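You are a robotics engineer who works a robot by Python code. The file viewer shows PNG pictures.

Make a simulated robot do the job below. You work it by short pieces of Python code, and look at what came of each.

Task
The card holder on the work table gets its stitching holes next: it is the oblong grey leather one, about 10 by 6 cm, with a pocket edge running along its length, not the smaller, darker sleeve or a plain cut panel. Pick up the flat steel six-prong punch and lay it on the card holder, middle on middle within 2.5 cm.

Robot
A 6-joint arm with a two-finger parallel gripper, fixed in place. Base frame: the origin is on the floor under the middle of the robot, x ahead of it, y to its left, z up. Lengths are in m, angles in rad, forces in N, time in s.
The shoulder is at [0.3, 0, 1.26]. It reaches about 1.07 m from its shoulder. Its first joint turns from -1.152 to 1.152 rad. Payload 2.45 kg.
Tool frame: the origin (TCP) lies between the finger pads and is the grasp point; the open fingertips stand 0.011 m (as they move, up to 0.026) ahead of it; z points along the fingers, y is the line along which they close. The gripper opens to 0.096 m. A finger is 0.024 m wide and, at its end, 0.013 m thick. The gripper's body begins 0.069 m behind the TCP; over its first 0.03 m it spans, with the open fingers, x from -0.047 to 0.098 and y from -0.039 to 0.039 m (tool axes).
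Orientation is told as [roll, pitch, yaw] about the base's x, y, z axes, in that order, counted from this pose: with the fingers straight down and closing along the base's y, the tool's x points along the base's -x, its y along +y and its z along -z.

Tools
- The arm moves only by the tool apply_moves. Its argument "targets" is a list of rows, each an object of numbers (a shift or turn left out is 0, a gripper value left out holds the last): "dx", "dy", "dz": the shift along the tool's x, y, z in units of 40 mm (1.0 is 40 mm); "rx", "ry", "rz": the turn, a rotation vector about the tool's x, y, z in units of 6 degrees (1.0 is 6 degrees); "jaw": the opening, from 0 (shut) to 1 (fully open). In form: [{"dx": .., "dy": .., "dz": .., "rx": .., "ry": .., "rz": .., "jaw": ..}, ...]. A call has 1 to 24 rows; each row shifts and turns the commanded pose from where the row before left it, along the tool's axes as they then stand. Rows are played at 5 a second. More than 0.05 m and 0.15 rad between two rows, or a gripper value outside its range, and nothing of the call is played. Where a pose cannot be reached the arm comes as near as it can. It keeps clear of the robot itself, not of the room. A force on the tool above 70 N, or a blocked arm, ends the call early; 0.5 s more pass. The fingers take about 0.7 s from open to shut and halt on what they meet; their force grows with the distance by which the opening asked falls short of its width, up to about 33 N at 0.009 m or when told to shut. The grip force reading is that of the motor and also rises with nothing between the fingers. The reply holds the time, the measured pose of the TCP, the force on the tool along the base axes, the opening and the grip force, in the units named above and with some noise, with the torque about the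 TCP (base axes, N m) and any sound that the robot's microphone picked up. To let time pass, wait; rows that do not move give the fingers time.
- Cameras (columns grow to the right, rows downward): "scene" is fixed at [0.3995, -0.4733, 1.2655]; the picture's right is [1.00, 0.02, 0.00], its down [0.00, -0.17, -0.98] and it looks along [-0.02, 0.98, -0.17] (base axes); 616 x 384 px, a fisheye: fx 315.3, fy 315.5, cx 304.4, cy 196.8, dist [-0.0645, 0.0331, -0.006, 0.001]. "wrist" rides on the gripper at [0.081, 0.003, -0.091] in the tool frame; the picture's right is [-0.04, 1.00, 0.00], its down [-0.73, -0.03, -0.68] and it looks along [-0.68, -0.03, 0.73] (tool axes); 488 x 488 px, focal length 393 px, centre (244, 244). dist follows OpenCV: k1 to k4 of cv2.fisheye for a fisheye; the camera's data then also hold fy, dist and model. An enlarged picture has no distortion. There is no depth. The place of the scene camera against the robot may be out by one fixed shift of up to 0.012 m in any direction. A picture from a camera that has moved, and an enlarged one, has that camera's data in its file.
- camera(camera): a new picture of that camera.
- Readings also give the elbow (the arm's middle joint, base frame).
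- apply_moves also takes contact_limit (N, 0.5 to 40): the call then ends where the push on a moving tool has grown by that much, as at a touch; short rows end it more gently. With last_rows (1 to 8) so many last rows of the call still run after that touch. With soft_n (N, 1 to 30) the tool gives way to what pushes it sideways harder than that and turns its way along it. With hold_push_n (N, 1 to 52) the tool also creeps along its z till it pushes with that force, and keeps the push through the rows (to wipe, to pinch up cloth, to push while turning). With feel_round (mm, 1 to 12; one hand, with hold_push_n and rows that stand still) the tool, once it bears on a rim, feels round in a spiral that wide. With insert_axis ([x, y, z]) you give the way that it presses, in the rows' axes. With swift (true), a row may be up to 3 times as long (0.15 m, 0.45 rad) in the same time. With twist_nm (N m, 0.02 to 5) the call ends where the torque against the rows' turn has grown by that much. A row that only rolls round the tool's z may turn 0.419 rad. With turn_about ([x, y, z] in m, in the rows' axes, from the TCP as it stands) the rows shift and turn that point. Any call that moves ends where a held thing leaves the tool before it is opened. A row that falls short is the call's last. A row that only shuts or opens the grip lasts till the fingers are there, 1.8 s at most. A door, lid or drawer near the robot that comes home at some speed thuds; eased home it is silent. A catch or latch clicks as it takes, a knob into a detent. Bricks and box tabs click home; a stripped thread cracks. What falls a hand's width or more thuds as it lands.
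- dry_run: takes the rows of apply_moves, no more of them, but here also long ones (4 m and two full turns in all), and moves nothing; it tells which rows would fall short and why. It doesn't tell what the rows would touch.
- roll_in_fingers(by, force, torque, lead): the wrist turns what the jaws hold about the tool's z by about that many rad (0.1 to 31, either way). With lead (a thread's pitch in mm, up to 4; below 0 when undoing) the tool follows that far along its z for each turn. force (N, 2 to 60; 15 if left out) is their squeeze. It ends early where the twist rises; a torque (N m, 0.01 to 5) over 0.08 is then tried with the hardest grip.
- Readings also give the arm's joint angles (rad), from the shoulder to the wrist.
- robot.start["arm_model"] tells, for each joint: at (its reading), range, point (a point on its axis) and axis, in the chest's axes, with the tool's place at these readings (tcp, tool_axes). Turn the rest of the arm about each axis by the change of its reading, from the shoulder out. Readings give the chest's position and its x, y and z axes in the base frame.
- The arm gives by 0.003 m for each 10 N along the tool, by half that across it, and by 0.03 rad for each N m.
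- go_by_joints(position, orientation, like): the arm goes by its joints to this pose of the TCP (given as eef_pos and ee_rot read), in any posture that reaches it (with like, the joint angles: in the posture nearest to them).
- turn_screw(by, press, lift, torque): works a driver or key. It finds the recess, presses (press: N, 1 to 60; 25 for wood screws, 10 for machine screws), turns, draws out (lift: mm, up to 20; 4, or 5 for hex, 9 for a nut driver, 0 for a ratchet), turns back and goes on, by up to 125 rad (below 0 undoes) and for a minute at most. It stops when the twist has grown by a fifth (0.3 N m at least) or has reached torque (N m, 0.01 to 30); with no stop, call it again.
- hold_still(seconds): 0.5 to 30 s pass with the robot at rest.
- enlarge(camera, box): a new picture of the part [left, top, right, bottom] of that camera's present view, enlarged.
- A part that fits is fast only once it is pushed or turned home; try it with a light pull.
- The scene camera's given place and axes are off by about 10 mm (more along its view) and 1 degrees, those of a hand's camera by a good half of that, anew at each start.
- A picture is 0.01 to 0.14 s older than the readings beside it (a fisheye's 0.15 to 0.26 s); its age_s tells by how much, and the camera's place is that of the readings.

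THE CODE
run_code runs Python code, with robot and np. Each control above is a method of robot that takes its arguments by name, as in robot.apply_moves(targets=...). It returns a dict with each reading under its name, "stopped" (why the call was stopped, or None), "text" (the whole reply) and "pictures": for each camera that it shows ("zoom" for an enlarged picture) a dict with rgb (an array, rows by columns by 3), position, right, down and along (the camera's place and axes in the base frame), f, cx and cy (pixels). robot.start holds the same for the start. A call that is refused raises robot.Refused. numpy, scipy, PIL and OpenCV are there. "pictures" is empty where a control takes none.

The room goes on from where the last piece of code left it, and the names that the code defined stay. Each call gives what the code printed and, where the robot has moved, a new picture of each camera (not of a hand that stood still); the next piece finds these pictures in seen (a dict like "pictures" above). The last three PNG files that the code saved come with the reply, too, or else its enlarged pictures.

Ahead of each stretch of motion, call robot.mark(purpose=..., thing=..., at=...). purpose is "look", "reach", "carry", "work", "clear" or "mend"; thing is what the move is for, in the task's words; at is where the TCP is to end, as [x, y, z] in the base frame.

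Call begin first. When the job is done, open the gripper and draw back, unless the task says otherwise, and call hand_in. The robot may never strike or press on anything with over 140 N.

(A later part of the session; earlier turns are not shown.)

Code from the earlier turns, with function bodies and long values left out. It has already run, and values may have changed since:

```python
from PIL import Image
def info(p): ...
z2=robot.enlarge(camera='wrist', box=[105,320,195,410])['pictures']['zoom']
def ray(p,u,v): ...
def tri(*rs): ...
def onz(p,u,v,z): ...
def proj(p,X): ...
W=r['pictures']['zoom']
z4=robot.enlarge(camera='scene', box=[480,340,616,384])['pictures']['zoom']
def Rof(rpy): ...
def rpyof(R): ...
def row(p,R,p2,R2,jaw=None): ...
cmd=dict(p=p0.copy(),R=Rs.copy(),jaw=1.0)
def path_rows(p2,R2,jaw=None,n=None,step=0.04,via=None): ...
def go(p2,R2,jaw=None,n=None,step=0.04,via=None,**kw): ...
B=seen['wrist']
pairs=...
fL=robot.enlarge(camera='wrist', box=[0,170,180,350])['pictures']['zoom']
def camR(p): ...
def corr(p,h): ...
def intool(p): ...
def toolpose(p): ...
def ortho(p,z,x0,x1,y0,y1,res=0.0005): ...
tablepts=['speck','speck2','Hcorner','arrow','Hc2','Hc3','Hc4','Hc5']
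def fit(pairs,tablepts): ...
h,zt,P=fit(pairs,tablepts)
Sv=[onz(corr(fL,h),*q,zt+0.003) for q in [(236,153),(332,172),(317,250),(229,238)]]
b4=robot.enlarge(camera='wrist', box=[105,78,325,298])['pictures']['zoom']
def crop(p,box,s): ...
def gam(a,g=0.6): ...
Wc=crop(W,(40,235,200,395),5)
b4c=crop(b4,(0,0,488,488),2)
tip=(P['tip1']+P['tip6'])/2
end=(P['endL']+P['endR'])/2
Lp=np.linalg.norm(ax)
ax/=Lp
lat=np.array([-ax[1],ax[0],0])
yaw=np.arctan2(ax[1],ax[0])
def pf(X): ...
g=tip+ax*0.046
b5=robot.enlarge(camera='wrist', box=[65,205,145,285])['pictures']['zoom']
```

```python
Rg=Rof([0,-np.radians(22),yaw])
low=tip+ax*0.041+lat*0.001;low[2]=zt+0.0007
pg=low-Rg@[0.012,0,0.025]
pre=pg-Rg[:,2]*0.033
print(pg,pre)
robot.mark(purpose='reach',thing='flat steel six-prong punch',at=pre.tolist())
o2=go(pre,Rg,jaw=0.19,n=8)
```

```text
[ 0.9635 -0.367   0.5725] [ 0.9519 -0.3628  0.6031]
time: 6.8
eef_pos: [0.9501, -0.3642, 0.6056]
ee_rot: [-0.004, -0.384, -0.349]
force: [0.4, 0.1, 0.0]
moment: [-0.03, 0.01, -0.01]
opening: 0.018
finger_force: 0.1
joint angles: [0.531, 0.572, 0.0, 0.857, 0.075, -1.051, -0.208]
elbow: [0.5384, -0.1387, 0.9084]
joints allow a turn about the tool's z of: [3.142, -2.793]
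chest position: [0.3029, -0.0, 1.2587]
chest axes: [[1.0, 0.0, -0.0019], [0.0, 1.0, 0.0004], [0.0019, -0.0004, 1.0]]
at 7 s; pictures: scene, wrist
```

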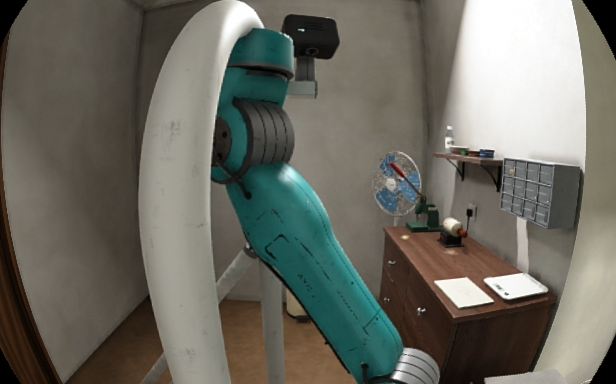

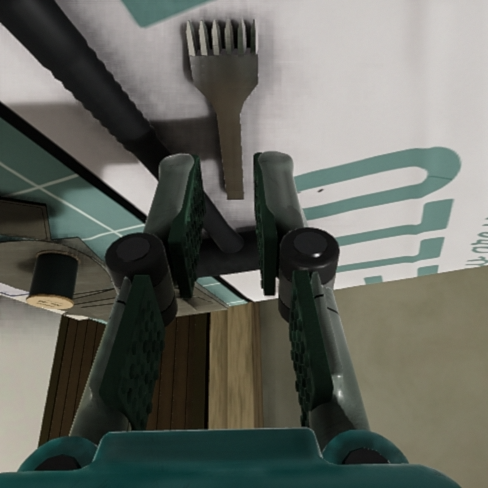

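```python
Cc=seen['wrist'];info(Cc)
c1=robot.enlarge(camera='wrist', box=[120,0,340,220])['pictures']['zoom']
c1c=crop(c1,(0,0,488,488),2)
im=gam(c1c['rgb'],0.75).copy()
Image.fromarray(im).save('a.png')
for k in P:print(k,proj(corr(c1c,h),P[k]))
pc,Rc=toolpose(Cc);print(pc,rpyof(Rc))
for y in(-.009,.009):
    for x in (.0118,-.0118):print(x,y,proj(corr(c1c,h),pc+Rc@[x,y,0.025]))
```

```text
{'position': array([ 0.8485, -0.3239,  0.658 ]), 'right': array([0.3764, 0.9264, 0.0101]), 'down': array([ 0.3921, -0.1692,  0.9042]), 'along': array([ 0.8393, -0.3364, -0.427 ]), 'f': 393.2, 'cx': 244.0, 'cy': 244.0, 'age_s': 0.042, 'rgb': (488, 488, 3)}
speck [897.8655 841.0899]
speck2 [803.2177 848.5121]
Hcorner [111.9968 113.8959]
endL [486.9911 881.2719]
endR [560.0686 878.8268]
neckL [444.6053 499.463 ]
neckR [548.6423 499.3571]
shL [346.1492 374.3583]
shR [628.2101 364.2241]
headL [325.2951 241.4404]
headR [627.827  233.5191]
tip1 [320.353   85.7404]
tip6 [613.7162  74.7583]
cardA [ 741.5493 -997.2153]
cardD [1612.5309 -381.709 ]
pocket [1490.6619 -466.8759]
stitch [  855.7161 -1067.947 ]
arrow [2296.4703 -614.4197]
Hc2 [-18.5491 -68.0505]
Hc3 [-313.7344 -510.2416]
Hc4 [-568.8897 -909.6728]
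Hc5 [ 495.8555 -984.0129]
[ 0.9502 -0.3645  0.6041] [-0.0069 -0.3847 -0.3467]
0.0118 -0.009 [351.4768 693.9435]
-0.0118 -0.009 [382.5421 942.7383]
0.0118 0.009 [593.8255 685.6044]
-0.0118 0.009 [598.0089 935.7322]
at 7 s; pictures: a.png
```

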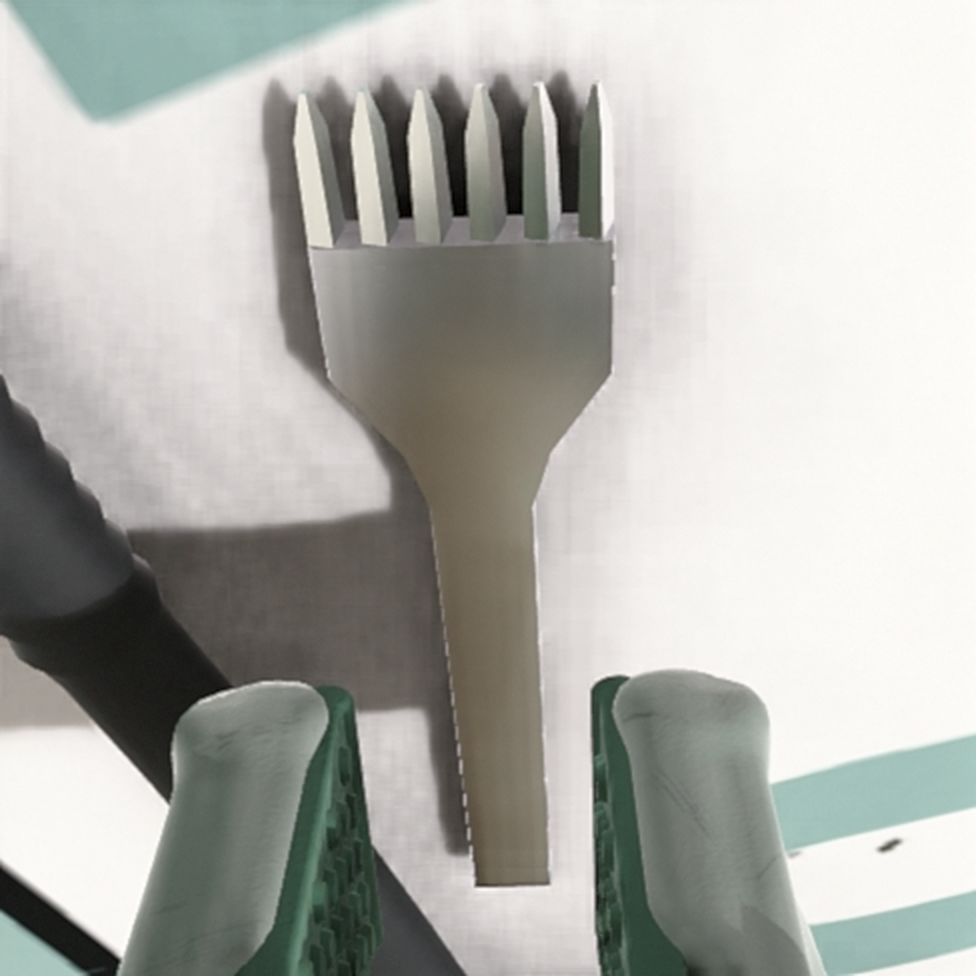

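```python
new={'speck':(891,845),'speck2':(795,854),'Hcorner':(95,126),'endL':(475,886),'endR':(550,884),'neckL':(431,508),'neckR':(533,506),'shL':(329,377),'shR':(612,371),'headL':(308,248),'headR':(613,241),'tip1':(304,93),'tip6':(598,82)}
pairs3={k:tuple(v)+(((c1c,)+new[k],) if k in new else ()) for k,v in pairs.items()}
h,zt,P=fit(pairs3,tablepts)
ztop=np.mean([P[k][2] for k in ('endL','endR','shL','shR','neckL','neckR')])
Q={k:onz(corr(c1c,h),*new[k],ztop-(0.002 if 'tip' in k else 0)) for k in new}
tip=(Q['tip1']+Q['tip6'])/2;end=(Q['endL']+Q['endR'])/2
ax=end-tip;ax[2]=0;Lp=np.linalg.norm(ax);ax/=Lp;lat=np.array([-ax[1],ax[0],0]);yaw2=np.arctan2(ax[1],ax[0]);print(tip,end,Lp,yaw2,ztop)
for k in Q:print(k,pf(Q[k]))
print('now low corner',pf(pc+Rc@[.012,0,.0255]),'after 34mm',pf(pc+Rc@[.012,0,.0255+.034]))
print('cmd-actual',cmd['p']-pc)
```

```text
cost 18.97995531277667 h [-0.0123  0.0088 -0.0006  0.0042  0.0014  0.0018] zt 0.5491183558246561
[[ 0.0114  0.0475  0.0089]
 [-0.0121  0.0473  0.0086]
 [-0.0113  0.0485 -0.0327]
 [ 0.0115  0.0486 -0.0333]]
sd [0.0017 0.001  0.0015 0.0002 0.001  0.0011 0.0013]
speck [ 1.0292 -0.3465  0.5492] [0.0003 0.0002 0.0005]
speck2 [ 1.0266 -0.3573  0.5492] [0.0002 0.0003 0.0005]
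Hcorner [ 0.9166 -0.3783  0.5491] [0.0006 0.0006 0.0002]
endL [ 1.0051 -0.3889  0.5582] [0.0001 0.0003 0.0004]
endR [ 1.0088 -0.3814  0.5575] [0.0001 0.0003 0.0003]
neckL [ 0.9524 -0.3697  0.5553] [0.0007 0.0006 0.0002]
neckR [ 0.9546 -0.3614  0.5562] [0.0002 0.0004 0.0002]
shL [ 0.9358 -0.3702  0.5569] [0.0002 0.0003 0.0001]
shR [ 0.9437 -0.3506  0.5564] [0.0001 0.0003 0.0004]
headL [ 0.9263 -0.3668  0.5555] [0.0003 0.0003 0.0001]
headR [ 0.9342 -0.3471  0.5549] [0.0001 0.0003 0.0003]
tip1 [ 0.9174 -0.3623  0.5532] [0.0003 0.0003 0.0002]
tip6 [ 0.9241 -0.3445  0.5529] [0.0001 0.0002 0.0003]
cardA [ 0.882  -0.3235  0.5526] [0.0001 0.0001]
cardD [ 0.9207 -0.2865  0.5513] [0.0003 0.0003]
pocket [ 0.9135 -0.2931  0.5525] [0. 0.]
stitch [ 0.8818 -0.3187  0.553 ] [0.0001 0.0001]
arrow [ 0.9238 -0.2555  0.549 ] [0.0002 0.0002]
Hc2 [ 0.9027 -0.3783  0.5491] [0.0004 0.0004]
Hc3 [ 0.8791 -0.3779  0.5491] [0.0003 0.0003]
Hc4 [ 0.8643 -0.3772  0.5491] [0.0004 0.0004]
Hc5 [ 0.8795 -0.3334  0.5491] [0.0003 0.0003]
[ 0.9197 -0.353   0.5548] [ 1.0083 -0.3859  0.5568] 0.09453388435751656 -0.35587219793860464 0.5567549421602871
speck [0.088  0.0414 0.0076]
speck2 [0.0894 0.0312 0.0076]
Hcorner [ 0.0005 -0.0226  0.0076]
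endL [ 0.0946 -0.0042  0.0076]
endR [0.0945 0.0042 0.0076]
neckL [ 0.0351 -0.0042  0.0076]
neckR [0.0352 0.0041 0.0076]
shL [ 0.0213 -0.0106  0.0076]
shR [0.0214 0.0104 0.0076]
headL [ 0.01   -0.0105  0.0076]
headR [0.0101 0.0104 0.0076]
tip1 [ 0.0001 -0.0094  0.0056]
tip6 [-0.0001  0.0094  0.0056]
now low corner [ 0.031  -0.0004  0.0269] after 34mm [ 0.0438 -0.0005 -0.0046]
cmd-actual [ 0.0018  0.0017 -0.001 ]
at 7 s; pictures: none, as the robot has not moved
```

```python
def rel_rows(ds,R,jaw=None):
    return [row(np.zeros(3),R,d,R,jaw) for d in ds]
up=np.array([0,0,1.])
d1=ax*0.0075+lat*0.0012-up*0.023
ds=[d1*f for f in (0.2,0.215,0.215,0.17,0.12,0.08)]+[ax*0.0002-up*0.001]*11
rows=rel_rows(ds,cmd['R'])
print(robot.dry_run(targets=rows)['text'])
robot.mark(purpose='reach',thing='flat steel six-prong punch',at=(cmd['p']+d1+5*ds[-1]).tolist())
o3=robot.apply_moves(targets=rows,contact_limit=2.5)
print(o3['text'])
```

```text
every row is in reach
time: 9.3
eef_pos: [0.9582, -0.3655, 0.5793]
ee_rot: [-0.004, -0.384, -0.349]
force: [0.4, -0.6, 2.2]
moment: [0.0, -0.04, -0.03]
opening: 0.018
finger_force: 0.0
joint angles: [0.525, 0.637, 0.0, 0.675, 0.079, -0.934, -0.213]
elbow: [0.5578, -0.1516, 0.9278]
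joints allow a turn about the tool's z of: [3.142, -2.793]
chest position: [0.3029, -0.0001, 1.2587]
chest axes: [[1.0, 0.0, -0.0019], [0.0, 1.0, 0.0004], [0.0019, -0.0004, 1.0]]
stopped in row 10: the force on the tool changed by as much as was asked; the commanded pose now lies on the row's line, as far along as the tool got
at 9 s; pictures: scene, wrist
```

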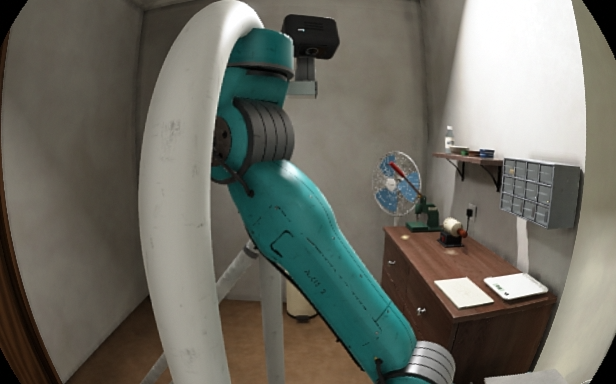

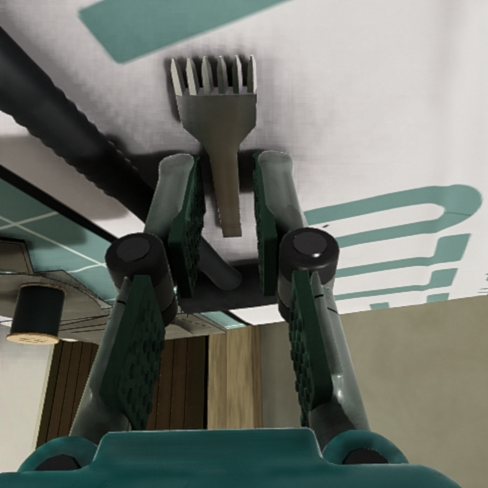

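```python
D=seen['wrist'];pd,Rd=toolpose(D);print(pd,pf(pd+Rd@[.012,0,.0255]))
d1p=robot.enlarge(camera='wrist', box=[120,70,330,280])['pictures']['zoom'];d1c=crop(d1p,(0,0,488,488),2)
Image.fromarray(gam(d1c['rgb'],0.7)).save('a.png')
for k in ('endL','endR','neckL','neckR','headL','headR','speck'):print(k,proj(corr(d1c,h),P[k]))
```

```text
[ 0.9591 -0.3665  0.5789] [0.0402 0.001  0.0016]
endL [478.3996 781.7914]
endR [565.2755 778.0325]
neckL [416.7948 395.4029]
neckR [540.8184 395.3176]
headL [256.1031 116.8599]
headR [635.5887 106.7607]
speck [959.343  723.3358]
at 9 s; pictures: a.png
```

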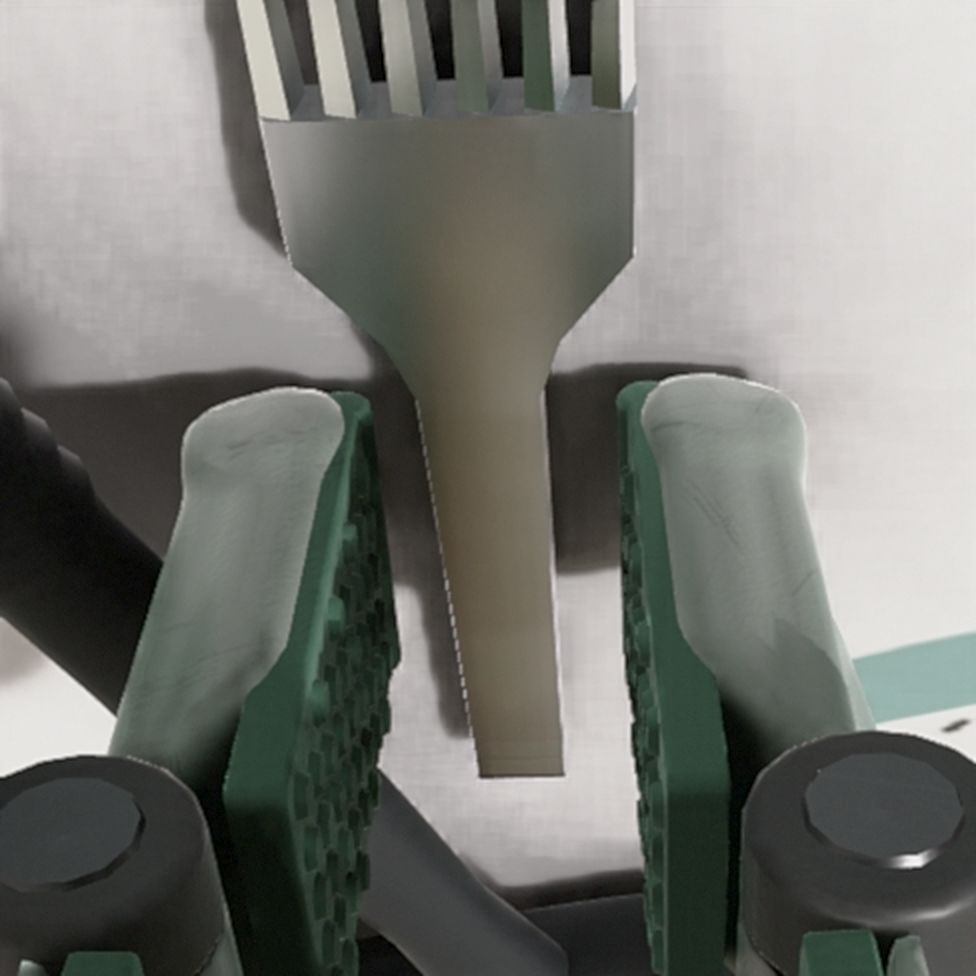

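```python
robot.mark(purpose='reach',thing='flat steel six-prong punch',at=pd.tolist())
o4=robot.apply_moves(targets=[dict(dz=-0.0004/0.04,jaw=0.1),dict(jaw=0.0)])
print(o4['text'])
```

```text
time: 10.5
eef_pos: [0.9575, -0.3658, 0.5797]
ee_rot: [-0.004, -0.383, -0.347]
force: [-0.6, -0.1, -0.2]
moment: [0.0, 0.02, 0.0]
opening: 0.0088
finger_force: 33.0
joint angles: [0.525, 0.635, 0.0, 0.682, 0.079, -0.941, -0.211]
elbow: [0.5567, -0.1503, 0.9271]
joints allow a turn about the tool's z of: [3.142, -2.793]
chest position: [0.3029, -0.0001, 1.2586]
chest axes: [[1.0, 0.0, -0.0019], [0.0, 1.0, 0.0005], [0.0019, -0.0005, 1.0]]
at 11 s; pictures: scene, wrist
```

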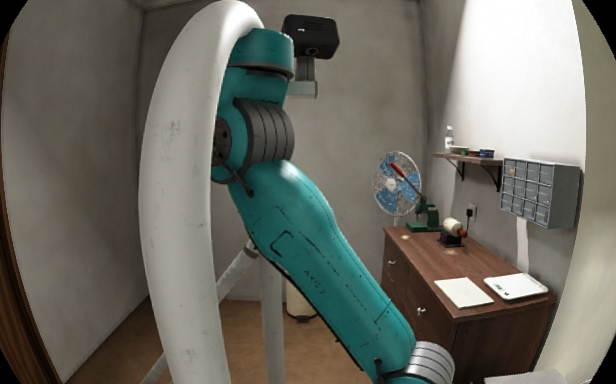

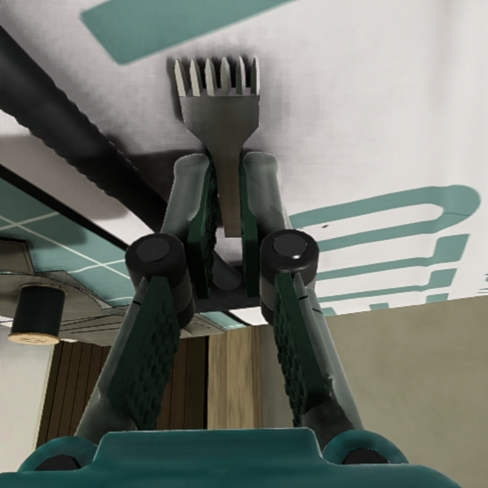

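```python
E=seen['wrist'];pe,Re=toolpose(E)
C=np.array([onz(corr(z2,h),*q,zt+0.003) for q in [(32,278),(248,127),(437,211),(217,347)]])
cc=C.mean(0);la=(C[0]-C[1]+C[3]-C[2]);cyaw=np.arctan2(la[1],la[0]);print(C,cc,cyaw)
mid=(onz(corr(E,h),217,58,ztop-0.002)+onz(corr(E,h),233,237,ztop))/2;mid[2]=zt
mt=Re.T@(mid-pe);print(mid,mt,pe)
cmd['p']=pe.copy();cmd['R']=Rg;cmd['jaw']=0
Rp=Rof([0,-np.radians(22),cyaw])
pp=cc-Rp@mt;pp[2]=pe[2]+0.0035
hov=pp+[0,0,0.02];print(pp)
robot.mark(purpose='carry',thing='flat steel six-prong punch',at=pp.tolist())
o5=go(hov,Rp,n=11,via=[pe+[-0.005,0.004,0.065],hov+[0,0,0.045]])
```

```text
[[ 0.8827 -0.324   0.5521]
 [ 0.8181 -0.2575  0.5521]
 [ 0.8558 -0.2198  0.5521]
 [ 0.9199 -0.2858  0.5521]] [ 0.8691 -0.2718  0.5521] -0.8000472009075036
[ 0.9651 -0.3685  0.5491] [ 0.0049 -0.0003  0.0314] [ 0.9585 -0.3656  0.58  ]
[ 0.8643 -0.2664  0.5835]
time: 13.1
eef_pos: [0.8622, -0.2664, 0.6026]
ee_rot: [-0.004, -0.383, -0.796]
force: [-0.1, 0.0, -0.1]
moment: [0.04, 0.0, 0.0]
opening: 0.0088
finger_force: 32.7
joint angles: [0.387, 0.246, 0.0, 1.36, -0.161, -1.255, 0.433]
elbow: [0.4347, -0.0574, 0.8365]
joints allow a turn about the tool's z of: [2.443, -3.316]
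chest position: [0.3028, 0.0003, 1.2587]
chest axes: [[1.0, 0.0, -0.0018], [0.0, 1.0, 0.0002], [0.0018, -0.0002, 1.0]]
at 13 s; pictures: scene, wrist
```

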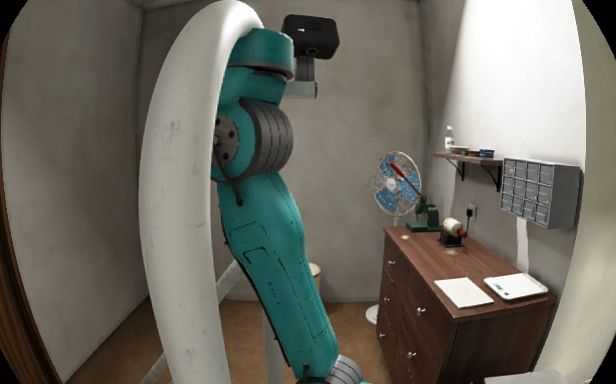

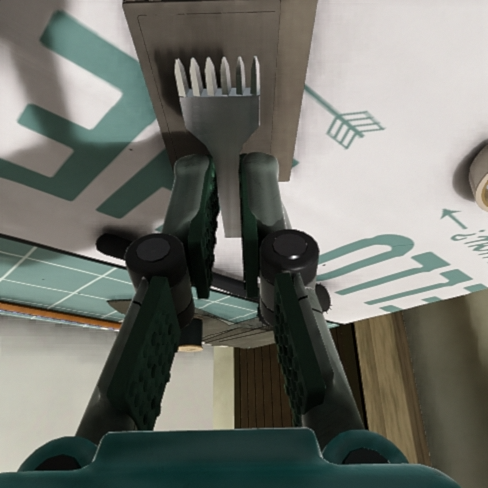

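```python
F=seen['wrist'];pf_,Rf=toolpose(F)
ca=onz(corr(F,h),123,3,zt+0.0035);cb=onz(corr(F,h),290,181,zt+0.002)
c2=(ca+cb)/2;m=pf_+Rf@mt;print(ca,cb,c2,m)
d=(c2+cc)/2-m;d[2]=0;print(d)
assert np.linalg.norm(d)<0.01
d1=d-up*(pf_[2]-pp[2]-0.003)
ds=[d1*f for f in (0.25,0.29,0.22,0.15,0.09)]+[-up*0.001]*9
robot.mark(purpose='carry',thing='flat steel six-prong punch',at=(pf_+d1-up*0.003).tolist())
o6=robot.apply_moves(targets=rel_rows(ds,Rp),contact_limit=2.5);print(o6['text'])
```

```text
[ 0.818  -0.2575  0.5526] [ 0.9192 -0.2862  0.5511] [ 0.8686 -0.2719  0.5519] [ 0.8678 -0.2722  0.5718]
[0.0011 0.0003 0.    ]
time: 16.4
eef_pos: [0.8646, -0.265, 0.5812]
ee_rot: [-0.002, -0.381, -0.797]
force: [-0.2, 0.3, 0.5]
moment: [0.0, 0.02, -0.01]
opening: 0.0088
finger_force: 32.7
joint angles: [0.386, 0.255, 0.0, 1.292, -0.162, -1.196, 0.443]
elbow: [0.4413, -0.0589, 0.84]
joints allow a turn about the tool's z of: [2.443, -3.316]
chest position: [0.3028, 0.0003, 1.2587]
chest axes: [[1.0, 0.0, -0.0018], [0.0, 1.0, 0.0002], [0.0018, -0.0002, 1.0]]
stopped in row 14: the force on the tool changed by as much as was asked; the commanded pose now lies on the row's line, as far along as the tool got
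at 16 s; pictures: scene, wrist
```

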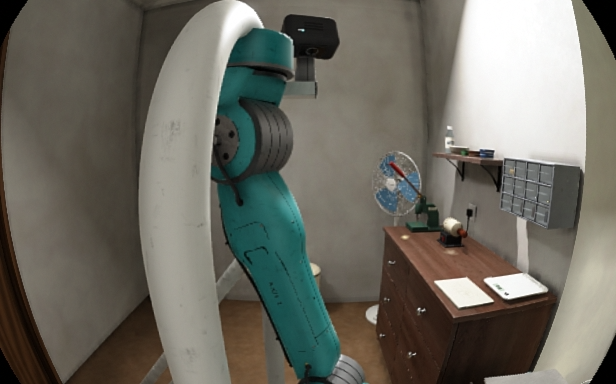

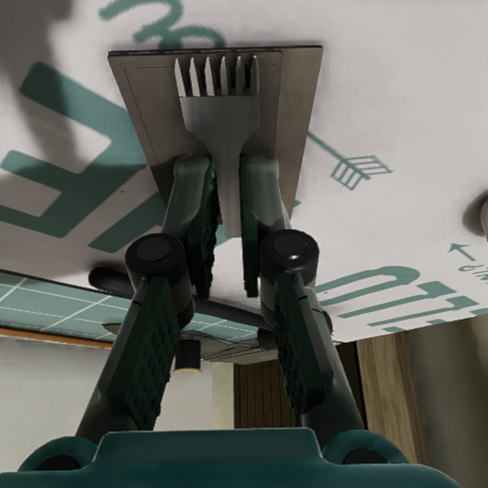

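```python
G=seen['wrist'];pg_,Rg_=toolpose(G)
back=pg_-Rp[:,2]*0.11-np.array([np.cos(cyaw),np.sin(cyaw),0])*0.045
robot.mark(purpose='clear',thing='flat steel six-prong punch',at=back.tolist())
rows=rel_rows([up*0.0003],Rp,0.16)+[dict(jaw=0.36)]
cmd['p']=pg_+up*0.0003;cmd['R']=Rp;cmd['jaw']=0.36
rows+=path_rows(back,Rp,jaw=1.0,n=8,via=[pg_+up*0.05])
print(robot.dry_run(targets=rows)['text'])
o7=robot.apply_moves(targets=rows);print(o7['text'])
```

```text
every row is in reach
time: 19.4
eef_pos: [0.8056, -0.2025, 0.6845]
ee_rot: [-0.002, -0.389, -0.801]
force: [-0.1, 0.0, -0.1]
moment: [0.0, -0.02, 0.0]
opening: 0.096
finger_force: 0.1
joint angles: [0.312, 0.082, 0.0, 1.773, -0.18, -1.51, 0.468]
elbow: [0.3756, -0.0247, 0.8203]
joints allow a turn about the tool's z of: [2.443, -3.491]
chest position: [0.3027, 0.0004, 1.2587]
chest axes: [[1.0, 0.0, -0.0017], [0.0, 1.0, 0.0001], [0.0017, -0.0001, 1.0]]
at 19 s; pictures: scene, wrist
```

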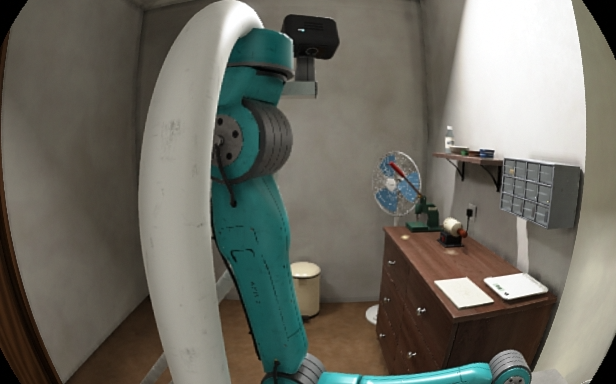

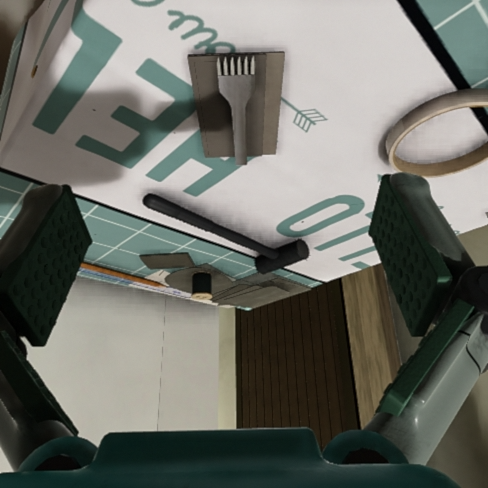

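```python
H=corr(seen['wrist'],h)
Cq=np.array([onz(H,*q,zt+0.003) for q in [(188,55),(285,53),(276,154),(204,157)]])
pm=(onz(H,236,57,ztop)+onz(H,241,164,ztop+0.002))/2
print(Cq.mean(0),pm,np.linalg.norm((Cq.mean(0)-pm)[:2]))
e1=robot.enlarge(camera='wrist', box=[160,30,320,190])
e2=robot.enlarge(camera='wrist', box=[120,210,240,330])
print([onz(H,*q,zt+0.003) for q in [(138,254),(188,253),(194,266),(148,268)]])
```

```text
[ 0.87   -0.2701  0.5521] [ 0.8701 -0.2698  0.5578] 0.0003011361102751017
[array([ 0.9375, -0.526 ,  0.5521]), array([ 0.9811, -0.4848,  0.5521]), array([ 1.0119, -0.5153,  0.5521]), array([ 0.9706, -0.5598,  0.5521])]
at 19 s; pictures: 051_zoom.png, 052_zoom.png
```

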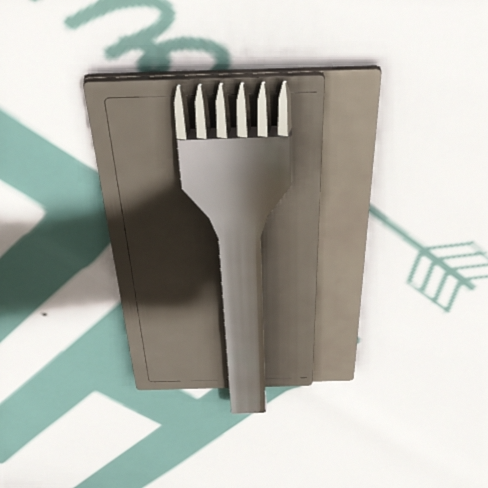

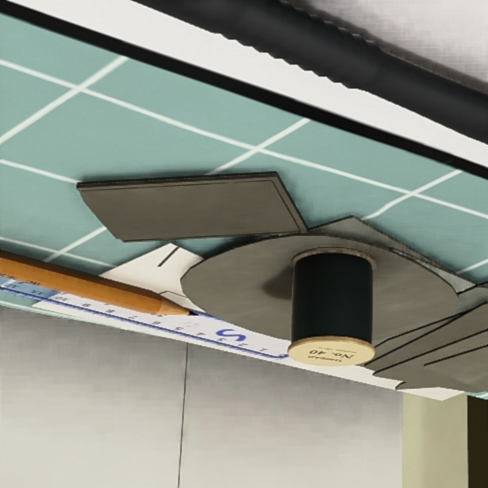

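Request:
hand_in()

```text
Handed in.
```

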